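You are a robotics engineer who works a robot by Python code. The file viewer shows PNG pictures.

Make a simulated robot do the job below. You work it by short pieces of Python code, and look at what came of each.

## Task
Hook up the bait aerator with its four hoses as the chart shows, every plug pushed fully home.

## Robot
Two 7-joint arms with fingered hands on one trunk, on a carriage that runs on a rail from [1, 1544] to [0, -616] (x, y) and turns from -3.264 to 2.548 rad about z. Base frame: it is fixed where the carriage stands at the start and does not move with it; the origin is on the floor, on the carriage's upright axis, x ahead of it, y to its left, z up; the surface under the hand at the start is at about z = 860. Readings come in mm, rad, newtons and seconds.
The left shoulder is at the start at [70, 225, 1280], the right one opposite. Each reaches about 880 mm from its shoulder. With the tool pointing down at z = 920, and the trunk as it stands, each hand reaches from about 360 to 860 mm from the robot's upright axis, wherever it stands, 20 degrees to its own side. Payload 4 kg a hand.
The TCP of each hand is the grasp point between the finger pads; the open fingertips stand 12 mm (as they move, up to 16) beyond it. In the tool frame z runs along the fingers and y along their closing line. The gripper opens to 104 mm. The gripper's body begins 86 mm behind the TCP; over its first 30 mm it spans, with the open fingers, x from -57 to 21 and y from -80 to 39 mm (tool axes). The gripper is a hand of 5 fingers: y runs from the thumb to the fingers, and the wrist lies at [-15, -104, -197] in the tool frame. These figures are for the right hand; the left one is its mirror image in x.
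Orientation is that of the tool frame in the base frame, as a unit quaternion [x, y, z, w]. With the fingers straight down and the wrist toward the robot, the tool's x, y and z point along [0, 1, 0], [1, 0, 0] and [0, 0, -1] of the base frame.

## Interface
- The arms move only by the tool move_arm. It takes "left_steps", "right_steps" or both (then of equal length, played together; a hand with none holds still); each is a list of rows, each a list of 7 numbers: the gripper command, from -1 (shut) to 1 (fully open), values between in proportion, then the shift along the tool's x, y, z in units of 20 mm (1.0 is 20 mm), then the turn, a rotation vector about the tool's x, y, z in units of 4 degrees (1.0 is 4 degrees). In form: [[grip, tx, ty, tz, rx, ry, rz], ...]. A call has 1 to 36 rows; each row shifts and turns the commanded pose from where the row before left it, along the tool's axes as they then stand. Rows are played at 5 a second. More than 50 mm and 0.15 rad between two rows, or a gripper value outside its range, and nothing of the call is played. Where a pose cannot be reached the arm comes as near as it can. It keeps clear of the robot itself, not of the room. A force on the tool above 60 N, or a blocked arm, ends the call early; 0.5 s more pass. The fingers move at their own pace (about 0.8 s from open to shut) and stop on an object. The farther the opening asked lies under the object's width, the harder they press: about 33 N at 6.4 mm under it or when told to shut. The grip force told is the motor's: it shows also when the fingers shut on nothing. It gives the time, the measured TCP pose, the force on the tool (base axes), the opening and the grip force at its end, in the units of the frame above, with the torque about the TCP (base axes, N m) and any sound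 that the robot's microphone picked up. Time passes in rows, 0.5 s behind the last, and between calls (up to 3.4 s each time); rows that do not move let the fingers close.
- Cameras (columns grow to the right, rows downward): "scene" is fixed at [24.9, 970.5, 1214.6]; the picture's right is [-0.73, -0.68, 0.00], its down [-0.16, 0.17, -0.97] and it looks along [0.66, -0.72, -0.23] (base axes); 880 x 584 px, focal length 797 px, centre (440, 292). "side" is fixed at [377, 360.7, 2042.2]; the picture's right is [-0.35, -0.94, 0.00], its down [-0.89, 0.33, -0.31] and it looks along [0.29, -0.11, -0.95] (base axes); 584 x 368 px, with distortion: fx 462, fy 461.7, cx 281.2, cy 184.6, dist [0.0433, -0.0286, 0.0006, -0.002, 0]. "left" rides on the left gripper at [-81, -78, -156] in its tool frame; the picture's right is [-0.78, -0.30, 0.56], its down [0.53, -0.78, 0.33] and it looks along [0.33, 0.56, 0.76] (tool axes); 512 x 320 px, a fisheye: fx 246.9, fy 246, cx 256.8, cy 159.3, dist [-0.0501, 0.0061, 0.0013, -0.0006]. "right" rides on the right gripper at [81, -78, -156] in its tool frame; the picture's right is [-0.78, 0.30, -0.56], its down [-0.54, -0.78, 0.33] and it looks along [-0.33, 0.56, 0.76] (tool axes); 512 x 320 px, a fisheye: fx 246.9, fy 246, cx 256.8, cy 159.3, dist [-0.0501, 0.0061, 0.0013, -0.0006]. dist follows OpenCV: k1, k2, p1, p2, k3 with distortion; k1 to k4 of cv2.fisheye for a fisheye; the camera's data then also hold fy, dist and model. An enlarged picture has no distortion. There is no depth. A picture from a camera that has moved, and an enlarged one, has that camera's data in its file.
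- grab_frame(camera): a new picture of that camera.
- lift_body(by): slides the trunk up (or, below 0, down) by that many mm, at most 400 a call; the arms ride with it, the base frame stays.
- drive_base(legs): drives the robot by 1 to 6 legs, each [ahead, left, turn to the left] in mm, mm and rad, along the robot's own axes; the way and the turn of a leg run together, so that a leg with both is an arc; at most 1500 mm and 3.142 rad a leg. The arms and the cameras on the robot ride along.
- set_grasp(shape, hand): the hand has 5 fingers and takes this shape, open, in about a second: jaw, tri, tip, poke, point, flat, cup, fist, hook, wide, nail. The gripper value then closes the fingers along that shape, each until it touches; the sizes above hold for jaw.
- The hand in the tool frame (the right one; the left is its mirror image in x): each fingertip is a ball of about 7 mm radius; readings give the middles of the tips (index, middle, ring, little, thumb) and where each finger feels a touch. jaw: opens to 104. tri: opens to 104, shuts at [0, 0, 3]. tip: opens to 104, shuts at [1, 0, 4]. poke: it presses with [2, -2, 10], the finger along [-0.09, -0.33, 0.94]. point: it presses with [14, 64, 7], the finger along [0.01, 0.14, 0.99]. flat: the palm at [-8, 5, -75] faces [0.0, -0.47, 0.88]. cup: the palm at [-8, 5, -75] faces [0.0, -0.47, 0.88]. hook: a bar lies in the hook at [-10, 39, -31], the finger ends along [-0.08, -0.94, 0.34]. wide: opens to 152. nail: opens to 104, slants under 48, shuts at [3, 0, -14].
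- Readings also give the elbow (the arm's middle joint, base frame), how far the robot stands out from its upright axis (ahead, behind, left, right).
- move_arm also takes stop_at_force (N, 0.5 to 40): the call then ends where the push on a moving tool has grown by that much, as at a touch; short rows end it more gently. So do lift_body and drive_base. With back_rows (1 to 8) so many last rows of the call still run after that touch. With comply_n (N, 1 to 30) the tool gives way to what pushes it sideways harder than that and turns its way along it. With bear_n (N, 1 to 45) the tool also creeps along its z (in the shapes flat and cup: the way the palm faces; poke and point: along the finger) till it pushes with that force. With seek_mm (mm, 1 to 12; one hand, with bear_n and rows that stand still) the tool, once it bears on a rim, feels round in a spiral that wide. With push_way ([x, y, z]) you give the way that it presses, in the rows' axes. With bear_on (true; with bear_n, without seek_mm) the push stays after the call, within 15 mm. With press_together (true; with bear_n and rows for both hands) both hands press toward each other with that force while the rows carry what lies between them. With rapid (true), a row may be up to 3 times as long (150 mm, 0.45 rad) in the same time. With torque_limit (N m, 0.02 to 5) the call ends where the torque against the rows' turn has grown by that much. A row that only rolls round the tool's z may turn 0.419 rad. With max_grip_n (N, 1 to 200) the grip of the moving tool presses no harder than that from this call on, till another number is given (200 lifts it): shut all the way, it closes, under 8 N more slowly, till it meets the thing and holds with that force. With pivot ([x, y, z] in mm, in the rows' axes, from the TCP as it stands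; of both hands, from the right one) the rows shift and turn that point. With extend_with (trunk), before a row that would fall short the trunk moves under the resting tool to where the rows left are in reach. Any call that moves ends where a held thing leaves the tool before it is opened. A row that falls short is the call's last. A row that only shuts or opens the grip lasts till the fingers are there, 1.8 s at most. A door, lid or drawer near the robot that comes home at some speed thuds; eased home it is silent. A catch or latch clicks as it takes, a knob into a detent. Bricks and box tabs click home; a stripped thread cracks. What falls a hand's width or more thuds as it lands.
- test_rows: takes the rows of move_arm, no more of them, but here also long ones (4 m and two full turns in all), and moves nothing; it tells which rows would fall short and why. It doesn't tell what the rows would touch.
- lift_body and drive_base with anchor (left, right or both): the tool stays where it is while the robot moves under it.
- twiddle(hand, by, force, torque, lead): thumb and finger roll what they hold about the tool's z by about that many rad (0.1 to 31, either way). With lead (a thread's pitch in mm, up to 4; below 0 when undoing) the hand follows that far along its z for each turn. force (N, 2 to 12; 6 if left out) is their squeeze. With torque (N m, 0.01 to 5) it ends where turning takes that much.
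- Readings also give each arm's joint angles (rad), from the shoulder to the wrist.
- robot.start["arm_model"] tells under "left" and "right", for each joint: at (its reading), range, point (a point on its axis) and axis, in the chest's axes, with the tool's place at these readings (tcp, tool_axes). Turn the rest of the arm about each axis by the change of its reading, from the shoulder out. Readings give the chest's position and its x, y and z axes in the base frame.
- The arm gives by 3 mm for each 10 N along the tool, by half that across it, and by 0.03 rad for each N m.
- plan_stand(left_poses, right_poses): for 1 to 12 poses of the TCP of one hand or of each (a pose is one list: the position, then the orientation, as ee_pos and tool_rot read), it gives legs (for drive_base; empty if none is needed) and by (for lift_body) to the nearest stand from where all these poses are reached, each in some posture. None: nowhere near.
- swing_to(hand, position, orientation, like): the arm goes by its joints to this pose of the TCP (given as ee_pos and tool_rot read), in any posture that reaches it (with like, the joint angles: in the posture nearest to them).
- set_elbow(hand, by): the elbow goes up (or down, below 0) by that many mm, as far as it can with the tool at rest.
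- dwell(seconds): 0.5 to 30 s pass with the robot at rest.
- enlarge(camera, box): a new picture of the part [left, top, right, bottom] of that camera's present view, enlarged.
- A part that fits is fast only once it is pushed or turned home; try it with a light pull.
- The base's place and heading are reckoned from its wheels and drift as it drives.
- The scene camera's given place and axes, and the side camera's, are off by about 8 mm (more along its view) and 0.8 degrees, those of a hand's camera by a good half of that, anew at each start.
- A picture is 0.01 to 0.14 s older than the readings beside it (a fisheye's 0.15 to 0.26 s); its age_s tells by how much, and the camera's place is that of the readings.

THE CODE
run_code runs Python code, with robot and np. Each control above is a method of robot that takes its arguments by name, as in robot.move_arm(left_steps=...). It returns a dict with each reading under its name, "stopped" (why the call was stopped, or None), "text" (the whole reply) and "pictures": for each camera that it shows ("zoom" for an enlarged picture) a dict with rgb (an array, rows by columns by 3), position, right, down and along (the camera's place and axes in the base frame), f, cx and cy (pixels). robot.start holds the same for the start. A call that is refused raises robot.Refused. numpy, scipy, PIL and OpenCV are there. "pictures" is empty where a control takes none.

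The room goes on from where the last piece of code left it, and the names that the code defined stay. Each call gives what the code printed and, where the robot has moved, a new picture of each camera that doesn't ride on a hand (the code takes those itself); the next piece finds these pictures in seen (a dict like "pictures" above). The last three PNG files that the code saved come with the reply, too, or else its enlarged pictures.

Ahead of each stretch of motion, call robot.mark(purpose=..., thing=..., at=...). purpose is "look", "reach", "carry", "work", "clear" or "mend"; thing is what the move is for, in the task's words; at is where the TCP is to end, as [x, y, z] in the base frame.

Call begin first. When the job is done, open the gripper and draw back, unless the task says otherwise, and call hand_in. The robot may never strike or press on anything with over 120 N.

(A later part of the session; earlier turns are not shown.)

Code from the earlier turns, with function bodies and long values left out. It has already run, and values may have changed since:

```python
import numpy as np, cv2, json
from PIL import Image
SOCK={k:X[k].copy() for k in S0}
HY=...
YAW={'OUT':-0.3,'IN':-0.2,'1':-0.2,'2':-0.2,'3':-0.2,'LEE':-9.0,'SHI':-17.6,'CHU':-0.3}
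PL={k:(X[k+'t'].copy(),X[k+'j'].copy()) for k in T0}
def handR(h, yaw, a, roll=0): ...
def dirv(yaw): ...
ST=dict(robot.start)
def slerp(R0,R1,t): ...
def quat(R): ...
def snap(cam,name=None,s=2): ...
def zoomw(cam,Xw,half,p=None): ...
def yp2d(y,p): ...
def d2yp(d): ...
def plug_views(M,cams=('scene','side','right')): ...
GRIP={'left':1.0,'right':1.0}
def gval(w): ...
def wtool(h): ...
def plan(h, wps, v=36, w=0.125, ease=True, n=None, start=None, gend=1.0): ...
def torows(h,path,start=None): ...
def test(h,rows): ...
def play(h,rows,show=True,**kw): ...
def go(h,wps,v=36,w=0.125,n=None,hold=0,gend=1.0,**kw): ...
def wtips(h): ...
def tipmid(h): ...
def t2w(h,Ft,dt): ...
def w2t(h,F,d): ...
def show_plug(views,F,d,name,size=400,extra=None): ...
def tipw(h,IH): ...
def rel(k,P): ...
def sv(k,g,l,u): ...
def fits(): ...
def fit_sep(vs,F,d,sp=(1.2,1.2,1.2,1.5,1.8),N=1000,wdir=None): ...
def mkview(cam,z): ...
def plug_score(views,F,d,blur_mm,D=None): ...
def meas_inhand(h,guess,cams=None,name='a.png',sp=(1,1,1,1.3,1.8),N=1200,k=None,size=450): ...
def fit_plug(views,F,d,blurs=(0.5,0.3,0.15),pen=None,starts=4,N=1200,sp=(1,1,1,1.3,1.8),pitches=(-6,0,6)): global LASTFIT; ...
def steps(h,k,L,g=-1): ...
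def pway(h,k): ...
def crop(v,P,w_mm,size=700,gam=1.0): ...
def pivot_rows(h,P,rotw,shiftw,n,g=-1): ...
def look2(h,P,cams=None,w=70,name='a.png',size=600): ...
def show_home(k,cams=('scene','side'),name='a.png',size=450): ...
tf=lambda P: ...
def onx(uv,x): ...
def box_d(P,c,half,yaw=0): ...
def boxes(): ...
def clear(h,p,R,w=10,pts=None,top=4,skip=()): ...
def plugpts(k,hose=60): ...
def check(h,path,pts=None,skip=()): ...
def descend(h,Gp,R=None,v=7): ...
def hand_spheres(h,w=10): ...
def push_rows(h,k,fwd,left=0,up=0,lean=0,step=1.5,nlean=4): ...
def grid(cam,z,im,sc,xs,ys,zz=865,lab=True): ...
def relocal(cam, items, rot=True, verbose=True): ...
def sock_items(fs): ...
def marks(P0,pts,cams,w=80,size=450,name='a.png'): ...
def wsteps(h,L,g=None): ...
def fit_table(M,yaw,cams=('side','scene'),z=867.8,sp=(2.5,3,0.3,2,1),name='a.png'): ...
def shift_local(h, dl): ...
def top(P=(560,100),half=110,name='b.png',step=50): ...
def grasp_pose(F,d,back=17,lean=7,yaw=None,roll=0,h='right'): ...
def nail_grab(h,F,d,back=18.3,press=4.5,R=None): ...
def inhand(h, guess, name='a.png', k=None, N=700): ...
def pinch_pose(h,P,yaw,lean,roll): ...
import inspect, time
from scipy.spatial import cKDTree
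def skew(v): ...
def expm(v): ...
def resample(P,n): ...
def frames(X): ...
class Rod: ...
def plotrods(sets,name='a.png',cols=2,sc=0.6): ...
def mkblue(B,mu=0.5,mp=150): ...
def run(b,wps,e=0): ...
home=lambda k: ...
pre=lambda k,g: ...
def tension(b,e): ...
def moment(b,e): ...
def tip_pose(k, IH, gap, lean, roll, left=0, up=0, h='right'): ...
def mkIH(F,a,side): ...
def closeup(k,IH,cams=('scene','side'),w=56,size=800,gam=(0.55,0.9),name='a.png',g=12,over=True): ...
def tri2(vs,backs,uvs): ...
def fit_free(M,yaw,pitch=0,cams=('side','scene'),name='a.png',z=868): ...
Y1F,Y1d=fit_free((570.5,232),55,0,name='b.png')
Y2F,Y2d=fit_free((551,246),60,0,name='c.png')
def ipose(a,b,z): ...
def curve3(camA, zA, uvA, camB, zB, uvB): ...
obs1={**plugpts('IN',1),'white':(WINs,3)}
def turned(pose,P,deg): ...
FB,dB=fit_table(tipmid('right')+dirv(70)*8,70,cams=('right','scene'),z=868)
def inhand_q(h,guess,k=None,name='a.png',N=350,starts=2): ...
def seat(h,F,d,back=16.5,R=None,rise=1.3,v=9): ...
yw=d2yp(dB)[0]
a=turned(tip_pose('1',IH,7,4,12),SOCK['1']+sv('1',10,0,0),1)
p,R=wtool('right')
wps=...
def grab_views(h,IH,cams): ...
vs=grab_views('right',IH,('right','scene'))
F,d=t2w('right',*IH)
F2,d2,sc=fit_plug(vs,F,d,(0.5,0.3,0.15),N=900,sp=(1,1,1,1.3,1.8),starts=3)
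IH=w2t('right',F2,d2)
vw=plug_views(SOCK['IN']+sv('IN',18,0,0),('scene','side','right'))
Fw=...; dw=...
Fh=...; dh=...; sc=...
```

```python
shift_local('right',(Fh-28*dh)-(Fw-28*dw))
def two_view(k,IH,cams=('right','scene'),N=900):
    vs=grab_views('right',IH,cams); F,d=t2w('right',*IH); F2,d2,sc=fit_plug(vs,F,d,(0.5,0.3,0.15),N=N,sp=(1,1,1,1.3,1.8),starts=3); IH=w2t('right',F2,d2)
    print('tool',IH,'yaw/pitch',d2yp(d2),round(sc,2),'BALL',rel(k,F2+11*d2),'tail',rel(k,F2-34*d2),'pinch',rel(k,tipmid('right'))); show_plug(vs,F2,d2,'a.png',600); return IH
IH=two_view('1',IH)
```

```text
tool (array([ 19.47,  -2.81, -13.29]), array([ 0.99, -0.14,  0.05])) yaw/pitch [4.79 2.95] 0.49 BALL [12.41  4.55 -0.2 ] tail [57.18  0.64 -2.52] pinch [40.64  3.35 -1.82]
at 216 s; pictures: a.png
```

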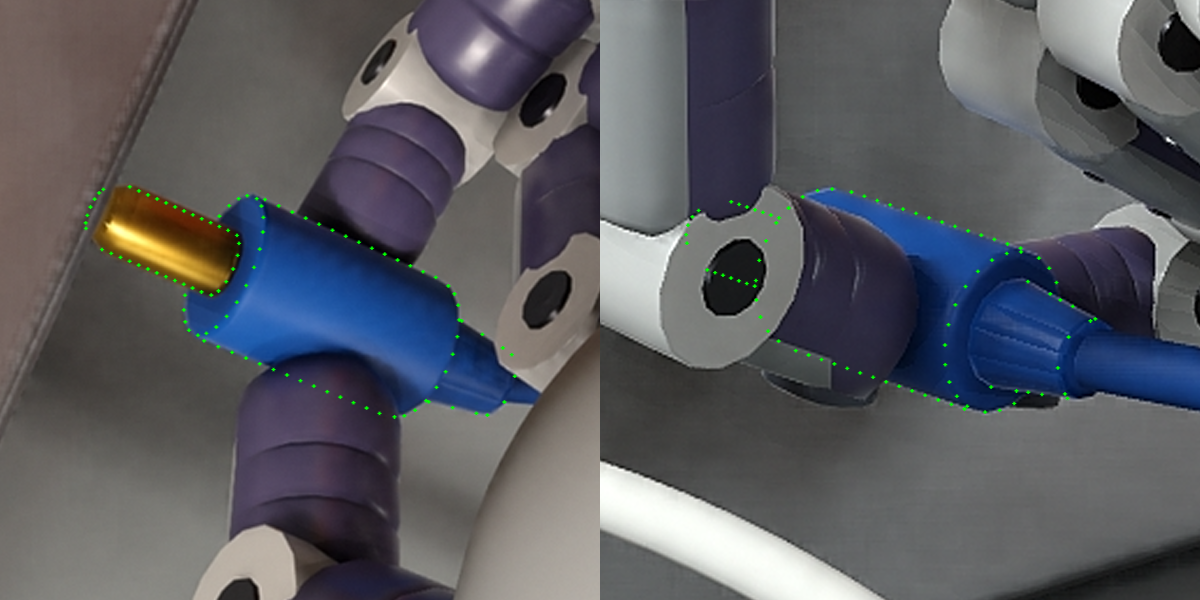

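```python
IH=(np.array([19.25,-2.1,-12.95]),IH[1]/np.linalg.norm(IH[1]))
def ball(k): F,d=t2w('right',*IH); return rel(k,F+11*d)
b=ball('1'); print(b); robot.mark(purpose='work',thing='push the blue plug into outlet 1',at=[float(v) for v in wtool('right')[0]+sv('1',-23,-3,0)])
F,d=t2w('right',*IH)
r=play('right',pivot_rows('right',F+11*d,(0,0,np.radians(-4)),sv('1',-(b[0]-6.5),-b[1],-b[2]),4),show=False); b=ball('1'); print('ball',b,r['right_ft_force'],r['right_grip_width'])
L=[(1.6,-b[1]*0.6,-b[2]*0.6),(1.6,-b[1]*0.4,-b[2]*0.4)]+[(1.7,0,0)]*4+[(1.3,0.2,0.4)]*2
r=play('right',steps('right','1',L),stop_at_force=6,max_grip_n=24); print('ball',ball('1'),'pinch',rel('1',tipmid('right')))
vs,backs=closeup('1',IH,cams=('scene','right'),w=80,g=22,gam=(0.8,0.9))
```

```text
[12.63  3.94 -0.7 ]
ball [ 7.17  0.04 -2.09] [-0.6, -0.4, -0.8] 7.9
t 218.7 stopped None base [4.2, 550.9, 0.445] chest z 1279.8
  right [776.8, 356.0, 895.6] [0.992, -0.063, 0.042, -0.104] F [-5.8, -0.9, -0.8] T [0.01, -0.07, 0.03] w 6.9 gf 24.5 q [1.063, 0.719, -1.042, 0.822, 0.789, -1.639, 2.206]
  extra {'right_touch': [[2.7, 5.6, -13.9], None, None, None, [2.0, -8.5, -15.7]], "right joints allow a turn about the tool's z of": [0.349, -1.92]}
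  world [771.24 360.57 895.53] tips [[2.5, 10.2, -12.2], [1.9, -12.7, -15.2]]
ball [-3.73 -0.56  0.5 ] pinch [24.28  0.55 -0.71]
at 219 s; pictures: scene, side, a.png
```

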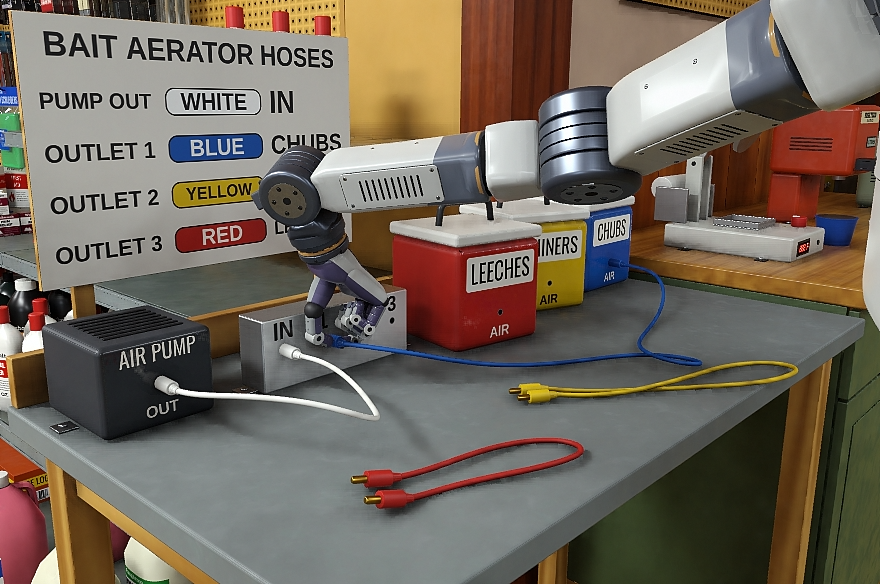

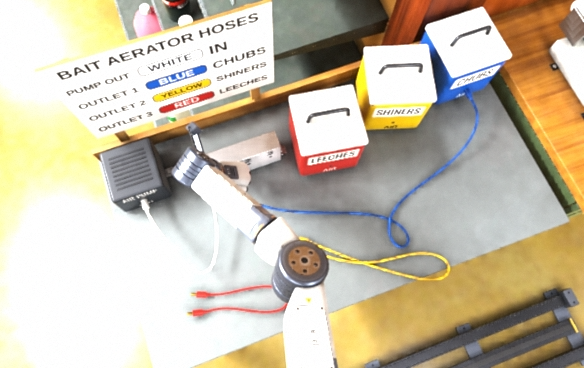

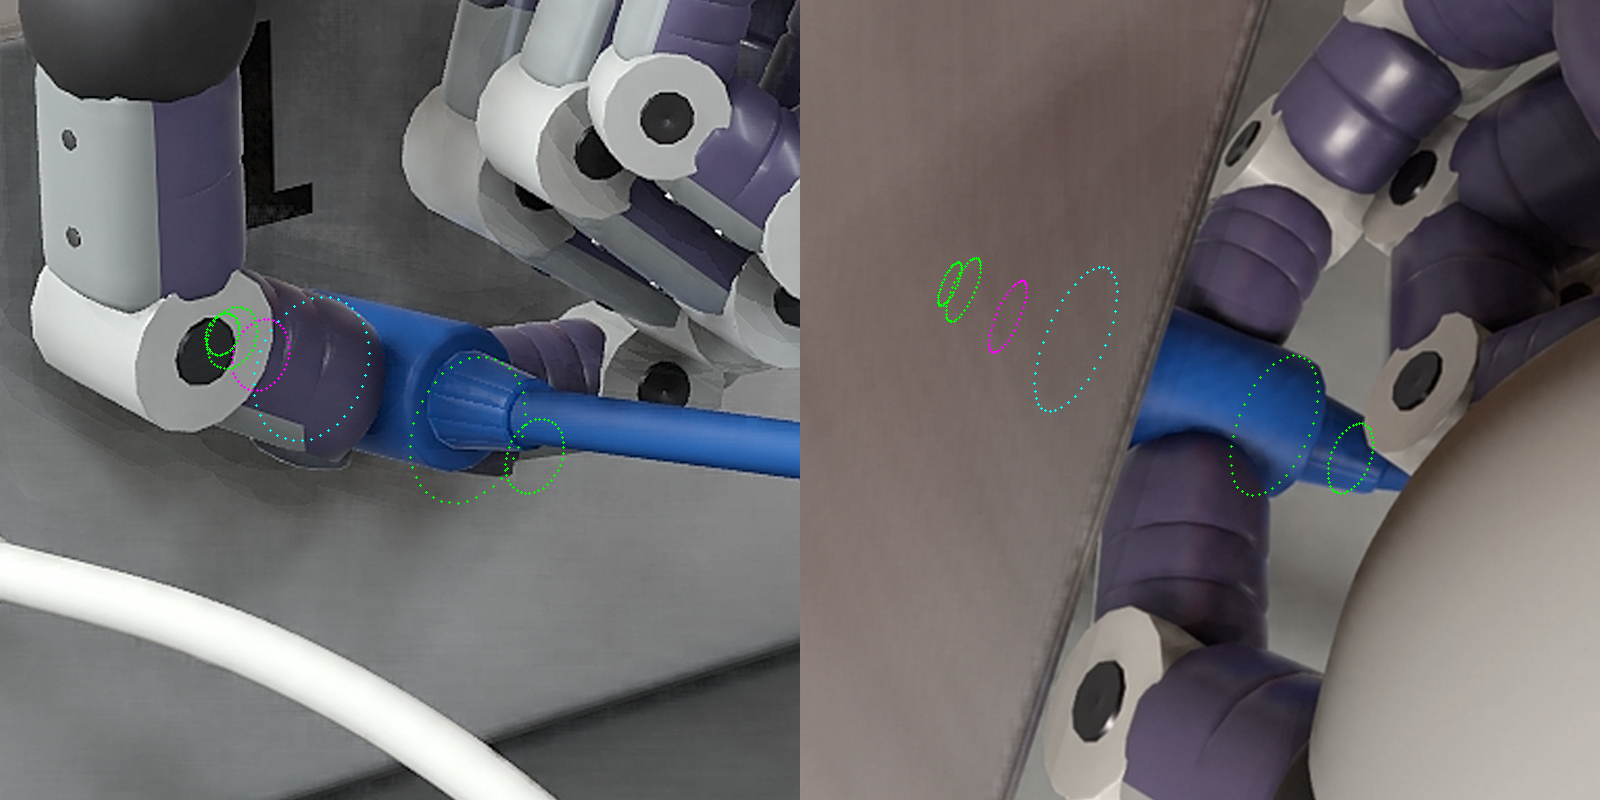

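```python
IH=two_view('1',mkIH((19,-2.0,-13.5),8,-7),N=700); F,d=t2w('right',*IH); pr=rel('1',F-17*d); print('axis at the pinch',pr)
rows=push_rows('right','1',13,left=float(np.clip(2.3-pr[1],0,4)),up=float(np.clip(-pr[2],-1.5,1.5)),lean=4,step=1.4,nlean=7)
r=play('right',rows,stop_at_force=12,max_grip_n=27); print('pinch',rel('1',tipmid('right')))
vs,backs=closeup('1',IH,cams=('scene','right'),w=80,g=22,gam=(0.8,0.9),name='b.png',over=False)
```

```text
tool (array([ 19.17,  -3.97, -13.83]), array([ 0.98, -0.16,  0.14])) yaw/pitch [ 2.98 -2.12] 0.3 BALL [-3.77  1.56  0.77] tail [41.13 -0.93  2.44] pinch [24.28  0.55 -0.71]
axis at the pinch [24.17  0.01  1.81]
t 221.6 stopped stopped in row 10 (right hand): the force on the tool changed by as much as was asked; the commanded pose now lies on the row's line, as far along as the tool got base [4.2, 551.0, 0.447] chest z 1280.3
  right [785.3, 355.6, 894.4] [0.99, -0.061, 0.077, -0.102] F [-9.7, -0.6, 1.6] T [0.02, -0.13, -0.06] w 7.0 gf 26.7 q [1.044, 0.724, -1.038, 0.846, 0.752, -1.593, 2.257]
  extra {'right_touch': [[3.6, 6.3, -14.1], None, None, None, [3.3, -8.3, -15.4]], "right joints allow a turn about the tool's z of": [0.349, -1.92], 'heard': 'snap', 'stopped in row 10 (right hand)': "the force on the tool changed by as much as was asked; the commanded pose now lies on the row's line, as far along as the tool got"}
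  world [779.74 360.17 894.33] tips [[4.2, 10.8, -13.7], [1.9, -12.7, -15.2]]
pinch [16.07 -0.26 -1.08]
at 222 s; pictures: scene, side, a.png, b.png
```

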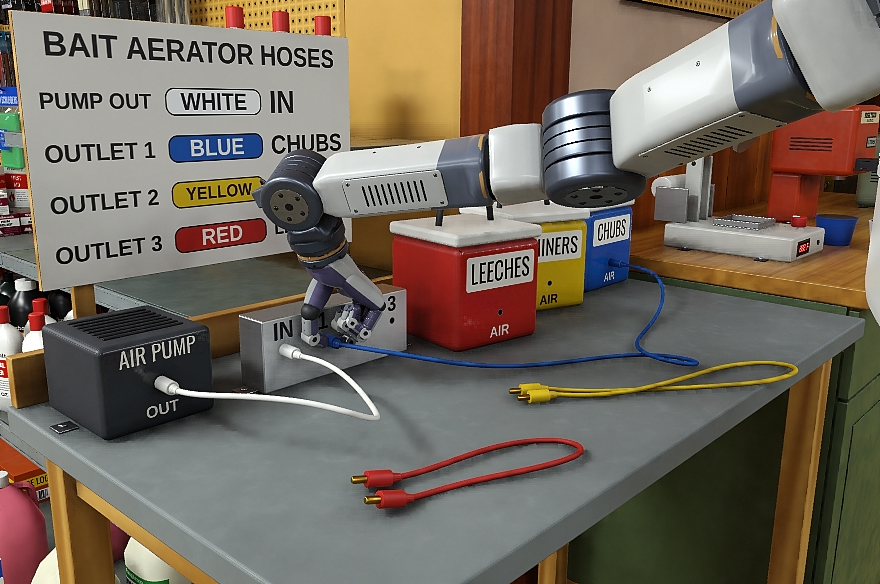

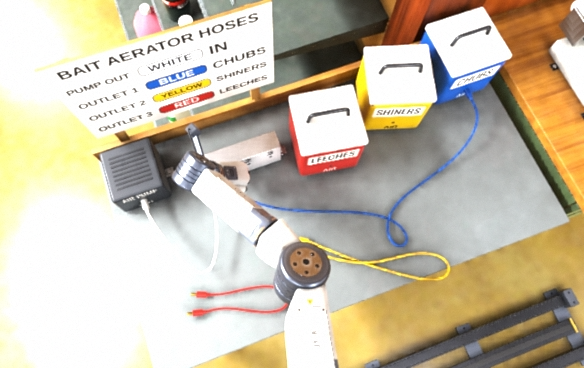

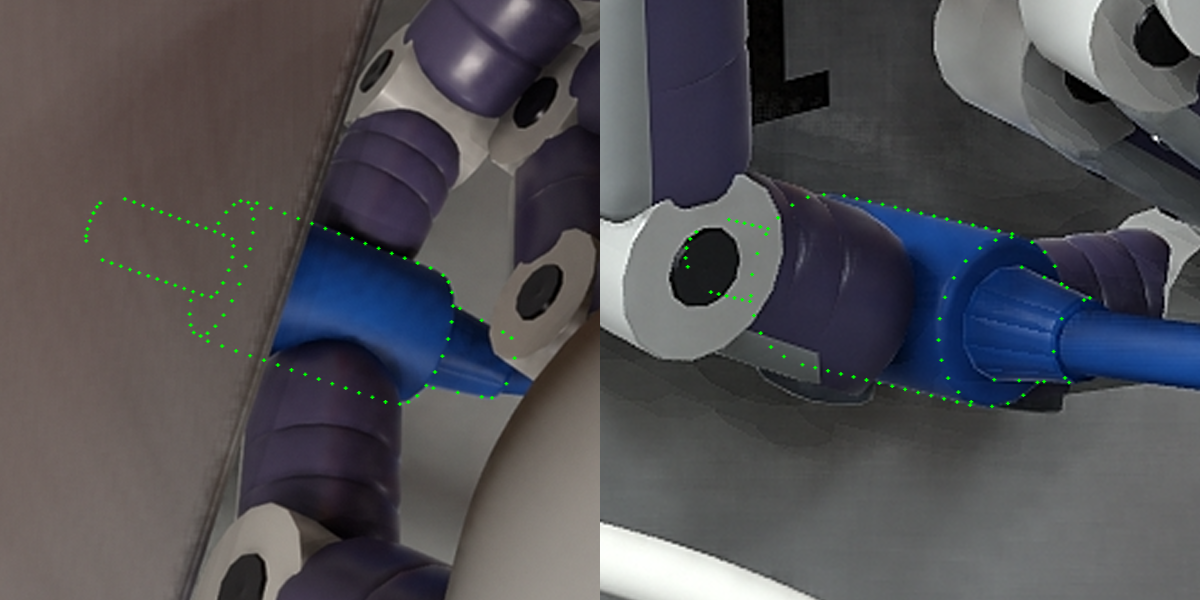

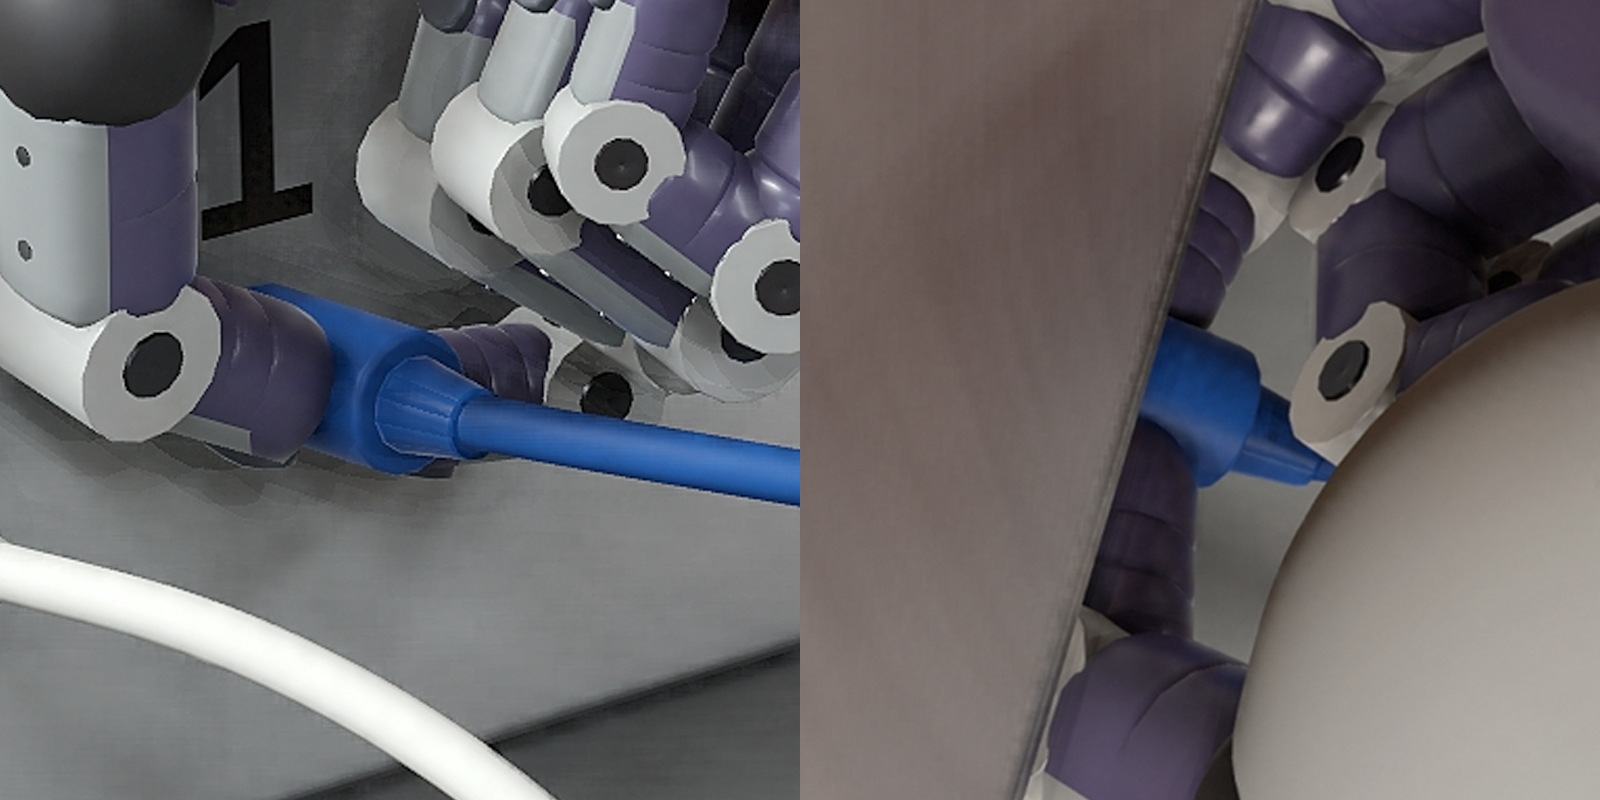

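```python
robot.mark(purpose='work',thing='light pull on the blue plug in outlet 1',at=[float(v) for v in wtool('right')[0]+sv('1',3,0,0)])
L=[(-2.5,-0.9,0.2),(-2.5,-0.8,0.2),(-1.6,-0.5,0),(-1.1,-0.3,0),(0,0,0),(0,0,0)]
r=play('right',steps('right','1',L)); print('pinch',rel('1',tipmid('right')))
show_home('1',cams=('scene',),name='a.png',size=600); top((540,60),125,'b.png')
zs=zoomw('scene',np.array([520,90,870.]),75); Image.fromarray(zs['rgb']).resize((1760,1168),Image.LANCZOS).save('c.png')
```

```text
t 222.9 stopped None base [4.2, 551.0, 0.447] chest z 1279.5
  right [782.6, 356.3, 895.2] [0.99, -0.058, 0.074, -0.103] F [7.5, 2.2, 0.7] T [-0.02, 0.08, 0.14] w 6.6 gf 27.3 q [1.03, 0.747, -1.031, 0.897, 0.757, -1.607, 2.267]
  extra {'left_mean force': [0.39, 0.02, 0.18], 'right_mean force': [8.7, 2.52, -0.06], 'right_touch': [[4.1, 5.7, -13.5], None, None, None, [4.6, -9.4, -14.8]], "right joints allow a turn about the tool's z of": [0.524, -1.92]}
  world [777.04 360.87 895.13] tips [[3.9, 9.6, -12.7], [4.0, -13.1, -16.2]]
pinch [17.72  1.07  0.01]
at 223 s; pictures: scene, side, a.png, b.png, c.png
```

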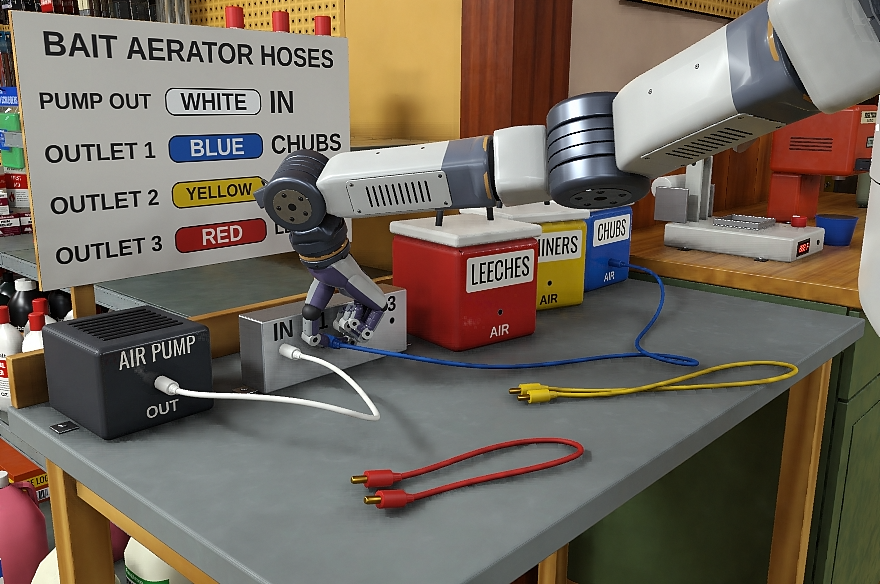

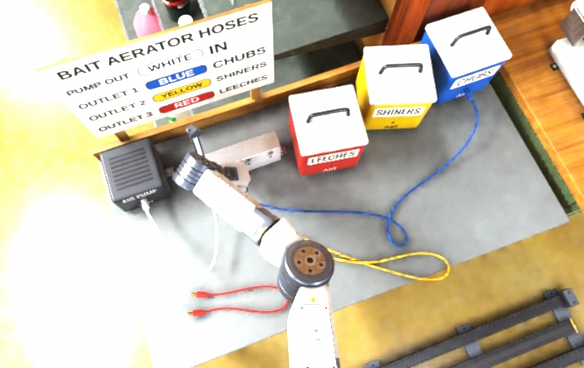

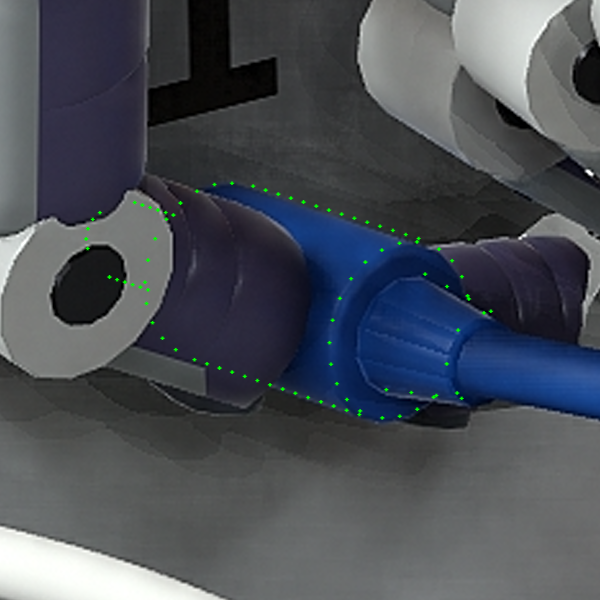

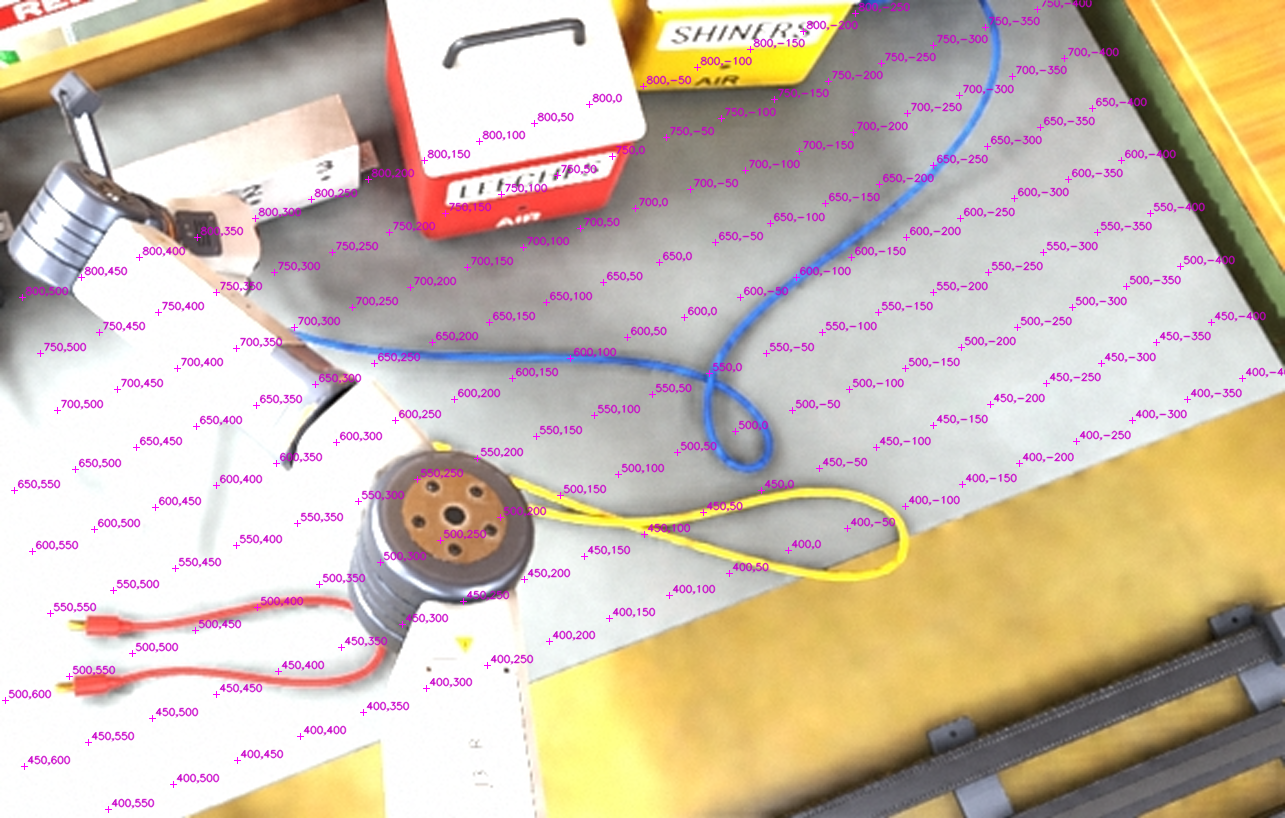

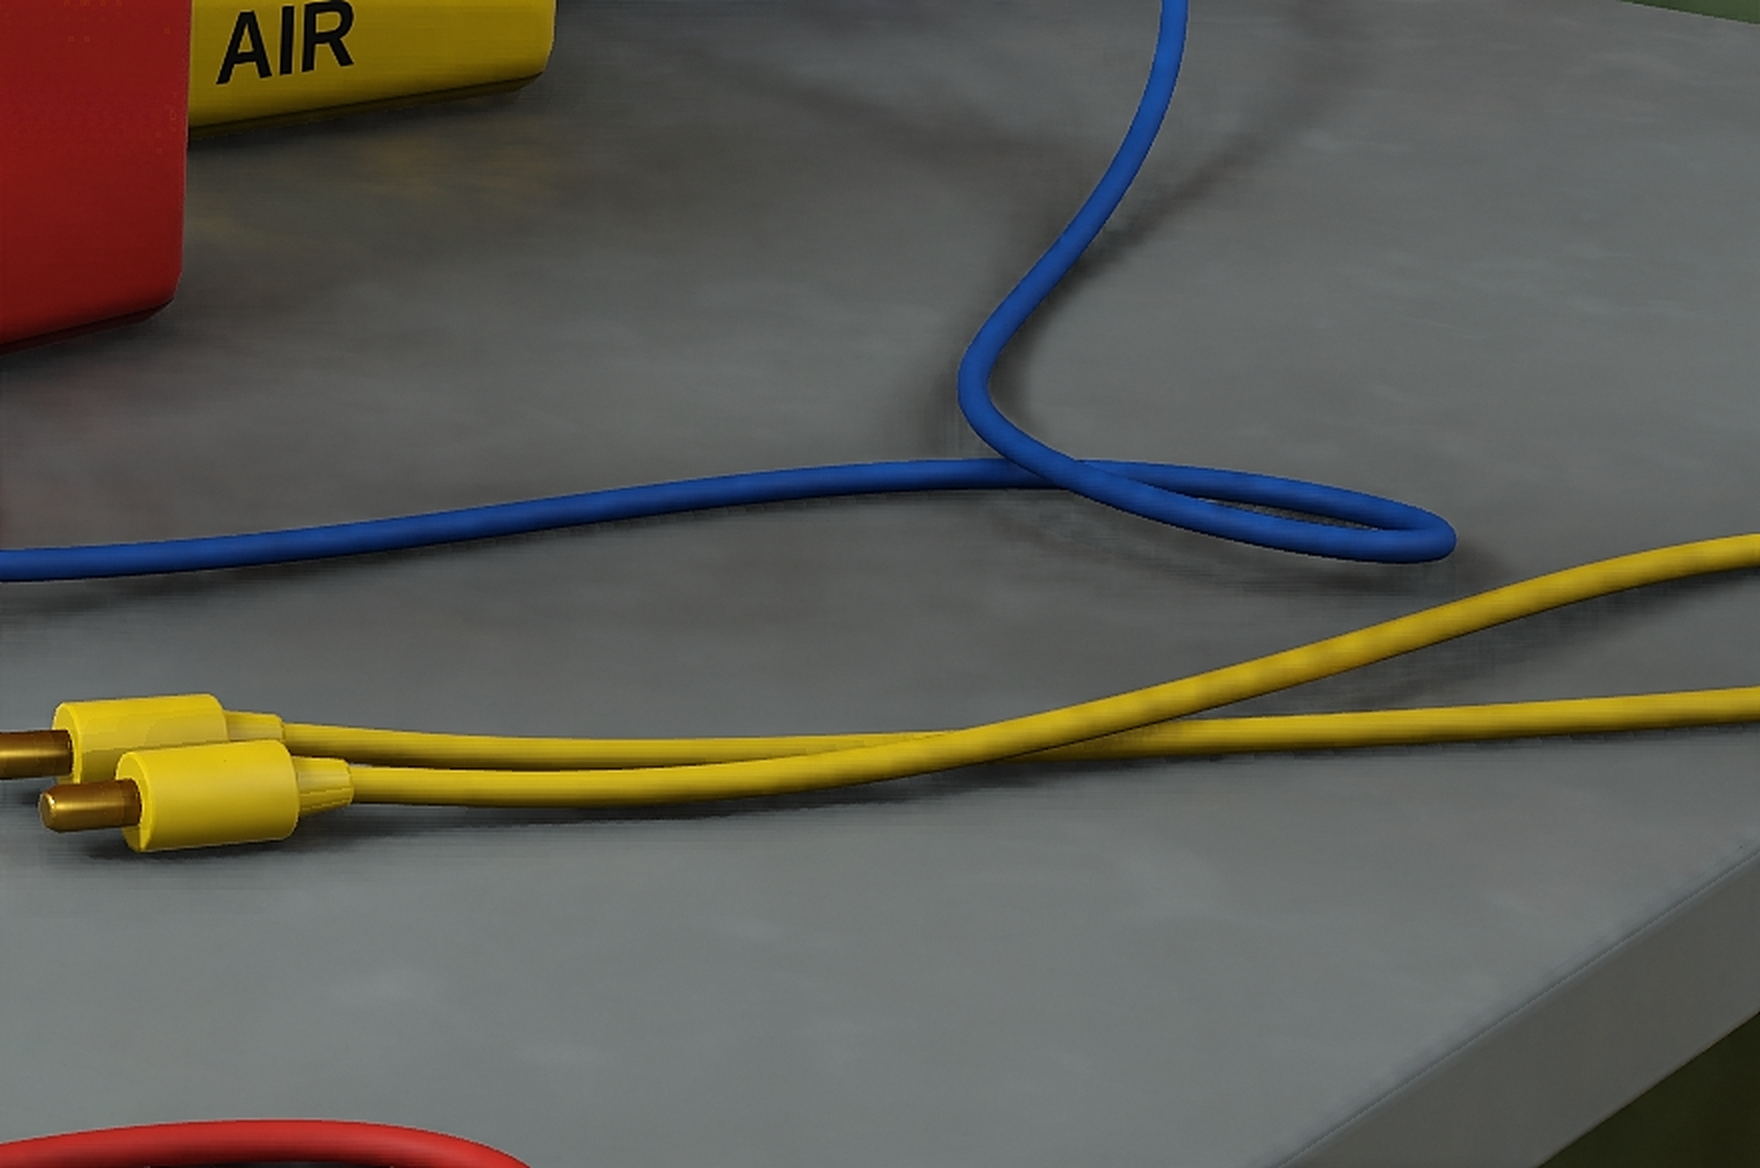

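```python
t0_=time.time()
BLUE=resample(np.array([[762,358,910],[735,345,907],[695,298,897],[660,235,880],[632,170,868],[598,100,863],[562,30,863],[530,-10,863],[495,-25,868],[472,-5,873],[485,18,873],[540,8,870],[580,-25,868],[598,-100,866],[620,-190,873],[665,-275,892],[720,-320,905],[764,-331,910.]]),260)
Py=np.array(HY[0])[::-1].copy(); Py[0]=PL['Y2'][1]; Py[-1]=PL['Y1'][1]; Py[2:9,2]=[865,871,880,886,886,878,868]
def mkyellow(B=5e6,mu=0.6,mp=150):
    y=Rod(PL['Y2'][0],Py,PL['Y1'][0],B=B,mu=mu,mp=mp); y.settle(); y.to(0,Y2F+14*Y2d,59.5); y.to(1,Y1F+14*Y1d,55.3); y.settle(); y.free(0); y.free(1); y.settle(20); y.other=(cKDTree(BLUE),np.full(len(BLUE),3.5)); return y
y0=mkyellow(); print(y0.nodes()[[0,-1]])
y1,rec=run(y0,[((510,290,868),78)]); y1.free(0); y1.settle(20); sets=[]
yA,rec=run(y1,[((545,290,945),70,5),((620,260,960),40,5),((630,100,960),30,5),((635,-50,950),10,5),(pre('SHI',70),YAW['SHI'],5),(home('SHI'),YAW['SHI'])]); print('A',yA.nodes()[-1],moment(yA,0)); sets.append(('A1',[BLUE,y1.nodes()]+rec))
yA2,rec=run(yA,[(yA.nodes()[-1]+[20,10,60],d2yp(yA.nodes()[-1]-yA.nodes()[-2])[0],3),((690,290,940),20,3),(pre('2',9),0),(home('2'),0)],1); print(moment(yA2,1)); sets.append(('A2',[BLUE]+rec))
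yB,rec=run(y1,[((620,280,940),45,5),((700,298,935),10,5),(pre('2',9),0),(home('2'),0)],1); print('B',yB.nodes()[0],moment(yB,1)); sets.append(('B1',[BLUE,y1.nodes()]+rec))
yB2,rec=run(yB,[(yB.nodes()[0]+[20,0,80],d2yp(yB.nodes()[0]-yB.nodes()[1])[0],3),((630,200,980),30,5),((635,-50,950),10,5),(pre('SHI',70),YAW['SHI'],5),(home('SHI'),YAW['SHI'])],0); print(moment(yB2,0)); sets.append(('B2',[BLUE]+rec))
plotrods(sets); print(time.time()-t0_)
```

```text
[[551.07 269.12 866.28]
 [572.38 257.7  866.27]]
A [561.71 184.97 866.29] [ -4.29 -16.42  15.28]
[  1.86  13.27 -36.81]
B [496.91 430.94 866.43] [  1.42  13.93 -42.56]
[ -6.37 -14.85 -32.14]
12.024874925613403
at 223 s; pictures: a.png
```

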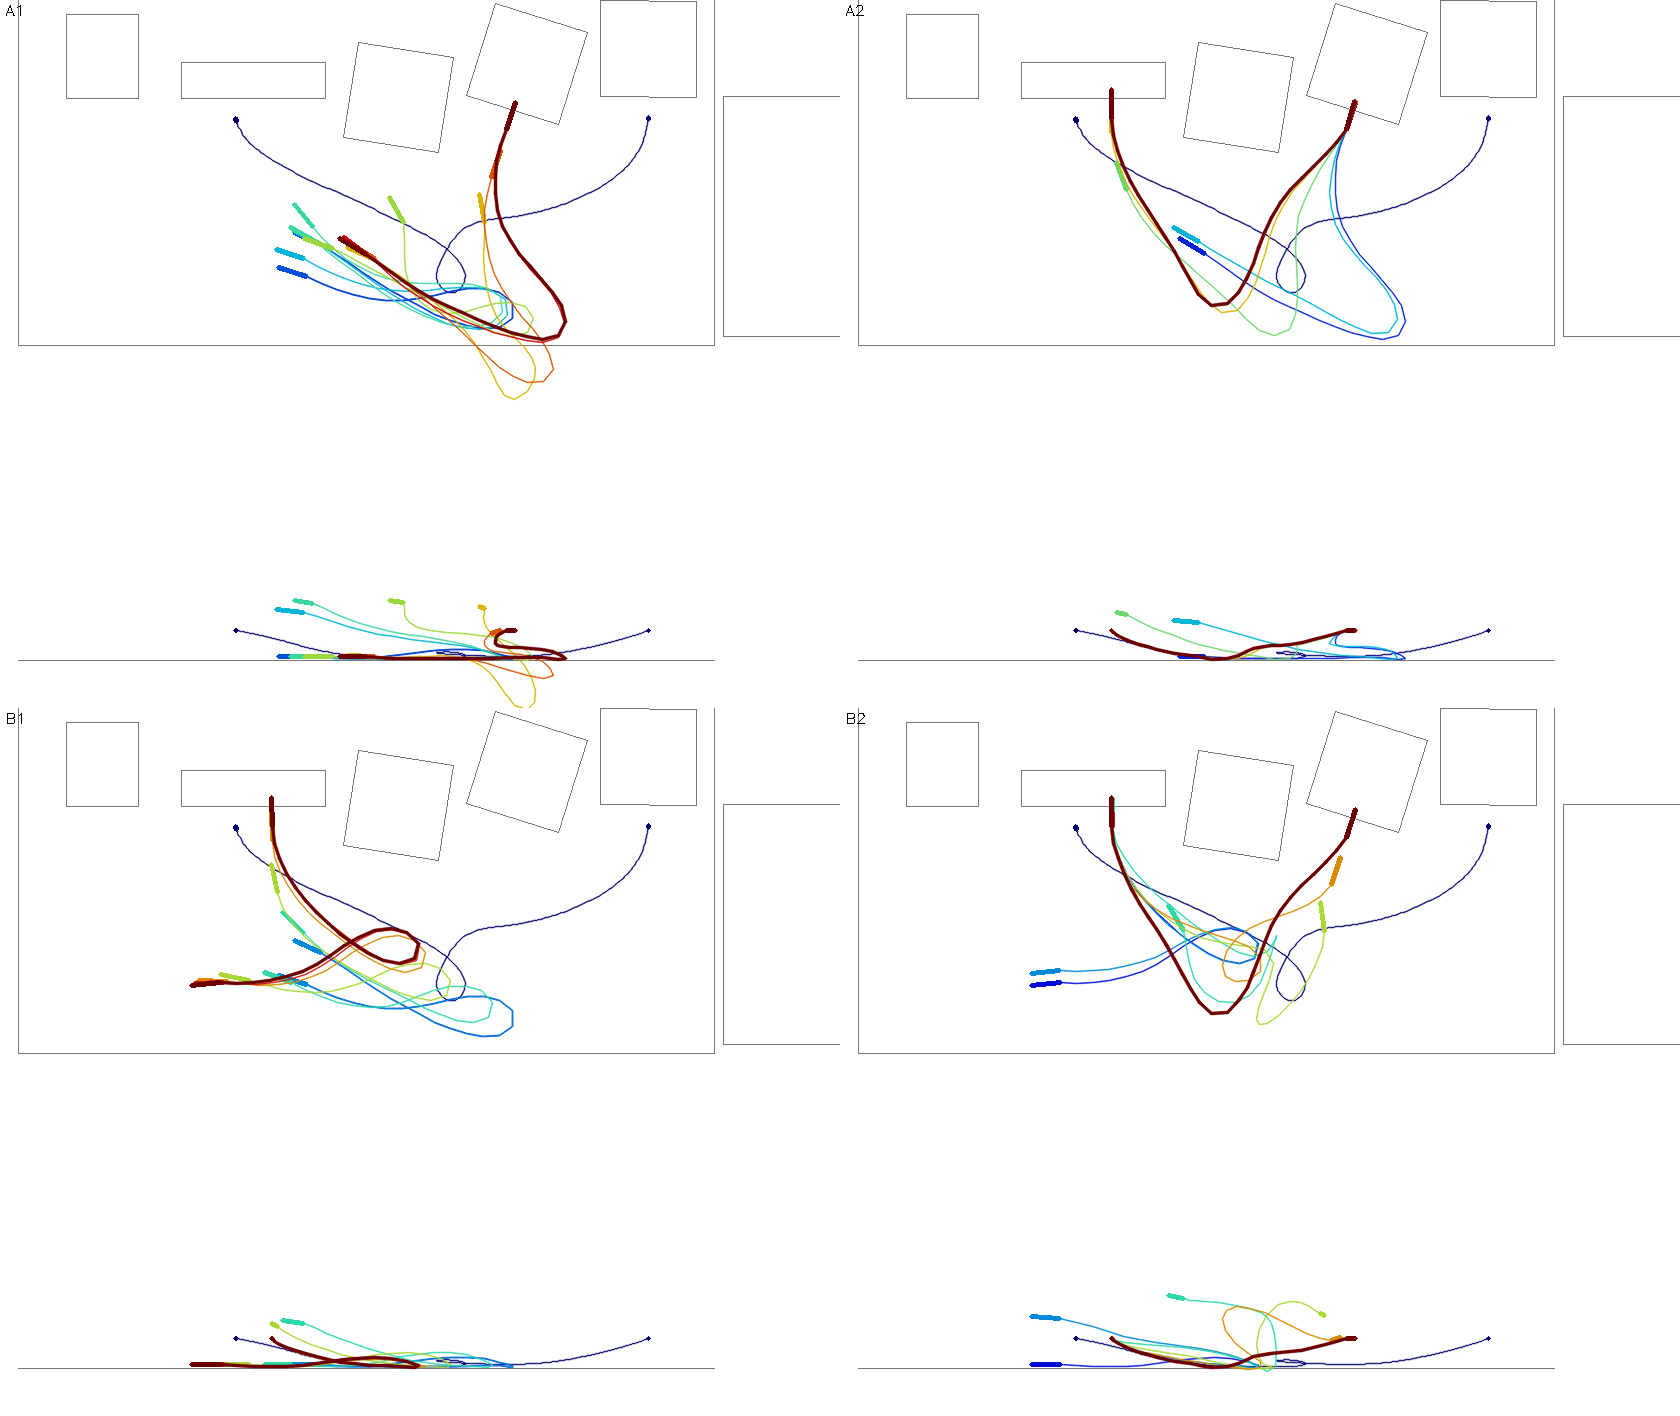

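```python
FB,dB=Y2F.copy(),yp2d(59.5,0); farB=np.array([dB[1],-dB[0],0]); SB=FB+23*dB+11*farB; SB[2]=868
Rsw=handR('right',68,3,8); IDXO=np.array([0,57.9,2.1]); hov=(SB+[0,0,50]-Rsw@IDXO,Rsw,1)
p,R=wtool('right'); g22=gval(22)
wps=[(p+sv('1',11,0,30),R,g22),(p+sv('1',75,-12,58),slerp(R,Rsw,0.22),g22),(hov[0]+[45,15,28],slerp(R,Rsw,0.8),0.8),hov]
path=[(p+sv('1',-2,0.8,0),R,g22)]*3+plan('right',wps,v=36,w=0.125); path=[(a,b,max(g,g22)) for a,b,g in path]; rows=torows('right',path)+[[1,0,0,0,0,0,0]]*2
obs={**obs1,**plugpts('1',1),'blue':(BLUE,3)}; check('right',path[3:],obs); t=test('right',rows); print(t[:30])
robot.mark(purpose='clear',thing='let go of the blue plug in outlet 1',at=[float(v) for v in wps[1][0]])
r=play('right',rows[:8],show=False); print(r['stopped'])
robot.mark(purpose='reach',thing='yellow plugs',at=[float(v) for v in SB-Rsw@IDXO])
r=play('right',rows[8:])
show_home('1',name='b.png')
F2,d2=fit_table(FB-10*dB,59.5,cams=('right','scene'),z=868.3); print('dl',F2-FB); snap('right','c')
```

```text
min clearance (7.6, '1plug', 0) row 0 of 13
every row is in reach
right fi
None
t 227.2 stopped None base [4.2, 551.0, 0.447] chest z 1280.3
  right [524.6, 282.6, 926.3] [0.829, 0.554, -0.019, -0.075] F [-0.5, -0.8, -0.8] T [0.01, -0.03, -0.02] w 95.2 gf 0.0 q [0.569, 1.73, -1.194, 2.211, 0.682, -0.97, 1.792]
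  extra {'left_mean force': [0.09, 0.01, 0.21], 'right_mean force': [0.24, 0.35, -0.45], "right joints allow a turn about the tool's z of": [1.745, -0.873]}
  world [519.03 287.23 926.23] tips [[0.4, 54.3, 3.8], [-0.6, -60.1, 1.1]]
[551.84 256.53 868.96] [59.67  3.91] 0.742
dl [-1.4   5.31  0.63]
at 230 s; pictures: scene, side, b.png, a.png, c.png
```

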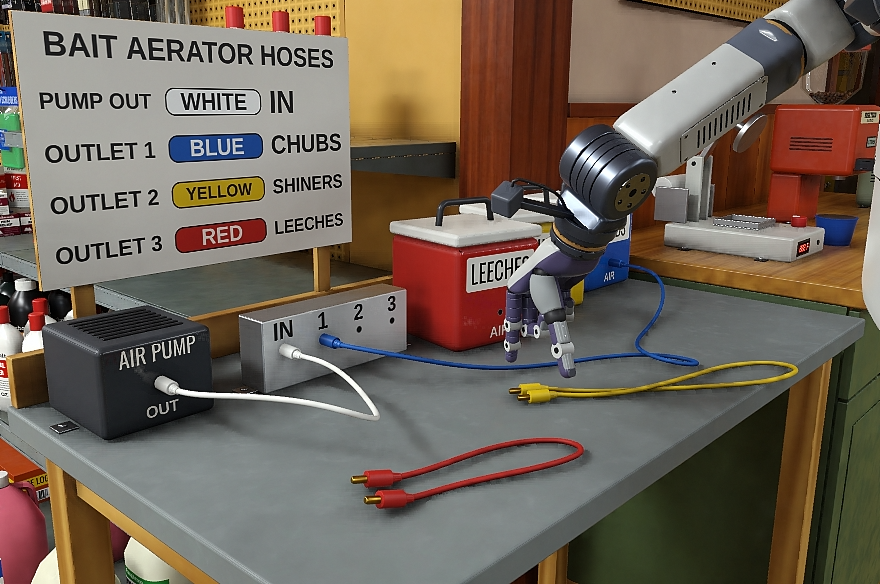

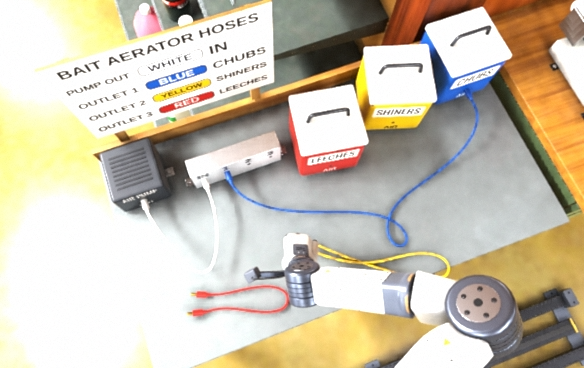

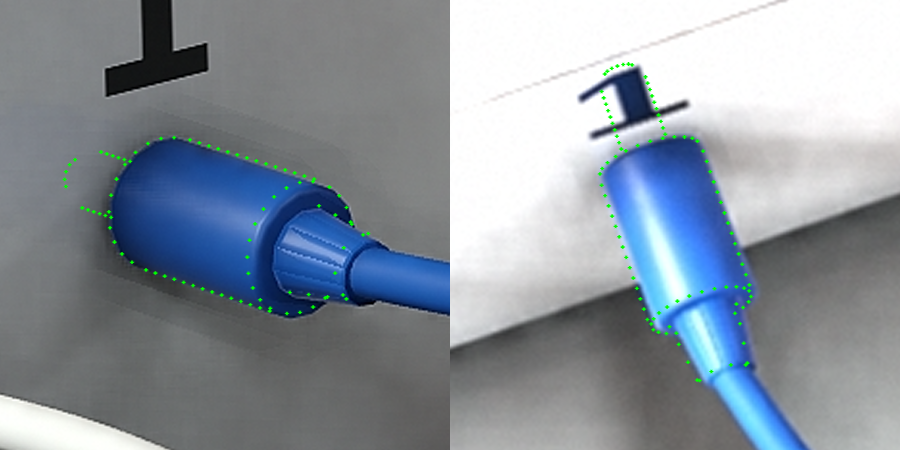

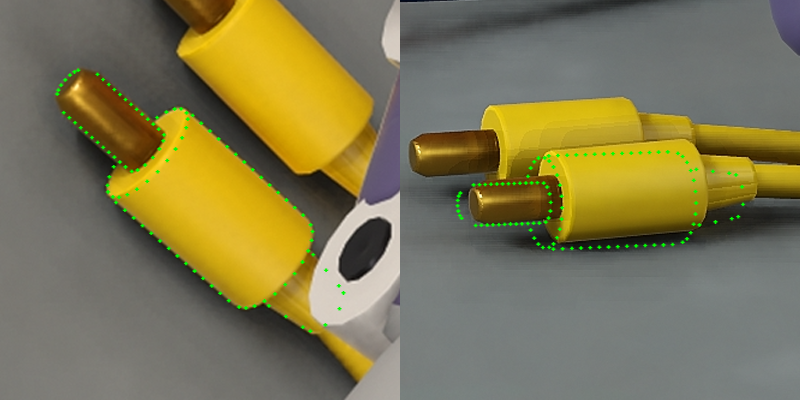

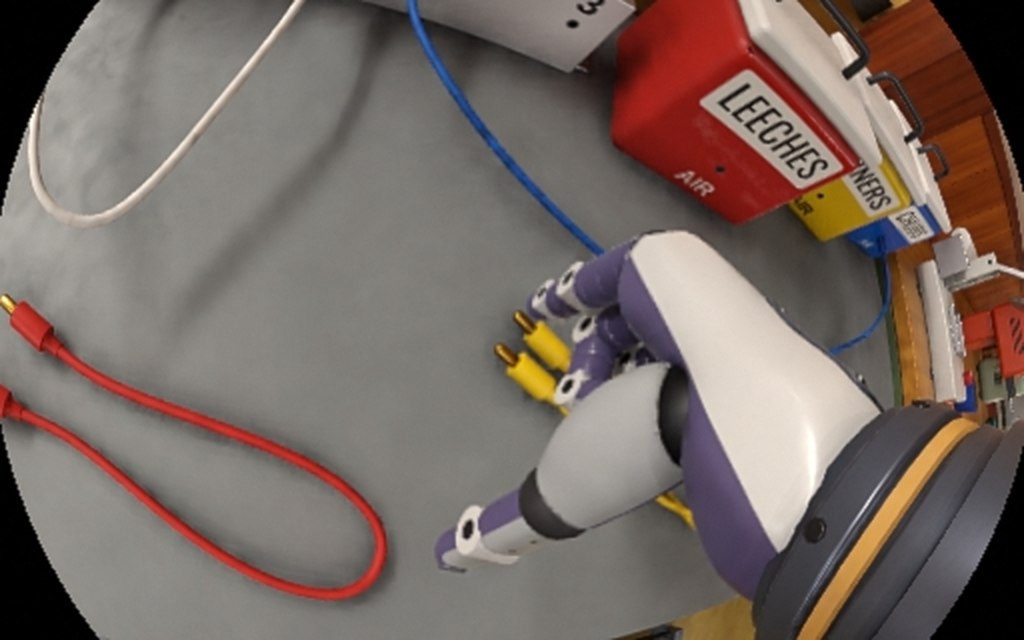

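```python
shift_local('right',F2-FB)
it=np.array(ST['right_fingertips'][0]); p,R=wtool('right')
r=go('right',[ipose(23,11,880)],v=22,hold=1,show=False); print(wtips('right')[0],FB+23*dB+11*farB,ST['right_fingertips'][0])
it=np.array(ST['right_fingertips'][0])
robot.mark(purpose='work',thing='part the two yellow plugs',at=[float(v) for v in ipose(-1,-50,868.5)[0]])
r=go('right',[ipose(21,10.5,868.6),ipose(9,6.5,868.4),ipose(6.5,-10,868.4),ipose(3.8,-30,868.4),ipose(-1,-50,868.4)],v=7,stop_at_force=5)
print(wtips('right')[0]); snap('right','c'); look2('right',wtips('right')[0],cams=('scene','right'),w=130)
```

```text
[573.92 267.03 881.39] [574.39 265.46 868.32] [0.4, 54.3, 3.8]
t 237.0 stopped None base [4.2, 551.0, 0.447] chest z 1280.3
  right [465.6, 293.3, 878.8] [0.829, 0.553, -0.019, -0.075] F [0.0, 0.0, 0.5] T [0.0, 0.03, -0.03] w 95.2 gf 0.0 q [0.457, 1.679, -1.319, 2.299, 0.379, -0.998, 2.068]
  extra {"right joints allow a turn about the tool's z of": [1.571, -6.283]}
  world [461.43 292.64 878.73] tips [[0.4, 54.3, 3.8], [-0.6, -60.1, 1.1]]
[510.82 272.94 867.09]
at 238 s; pictures: scene, side, c.png, a.png
```

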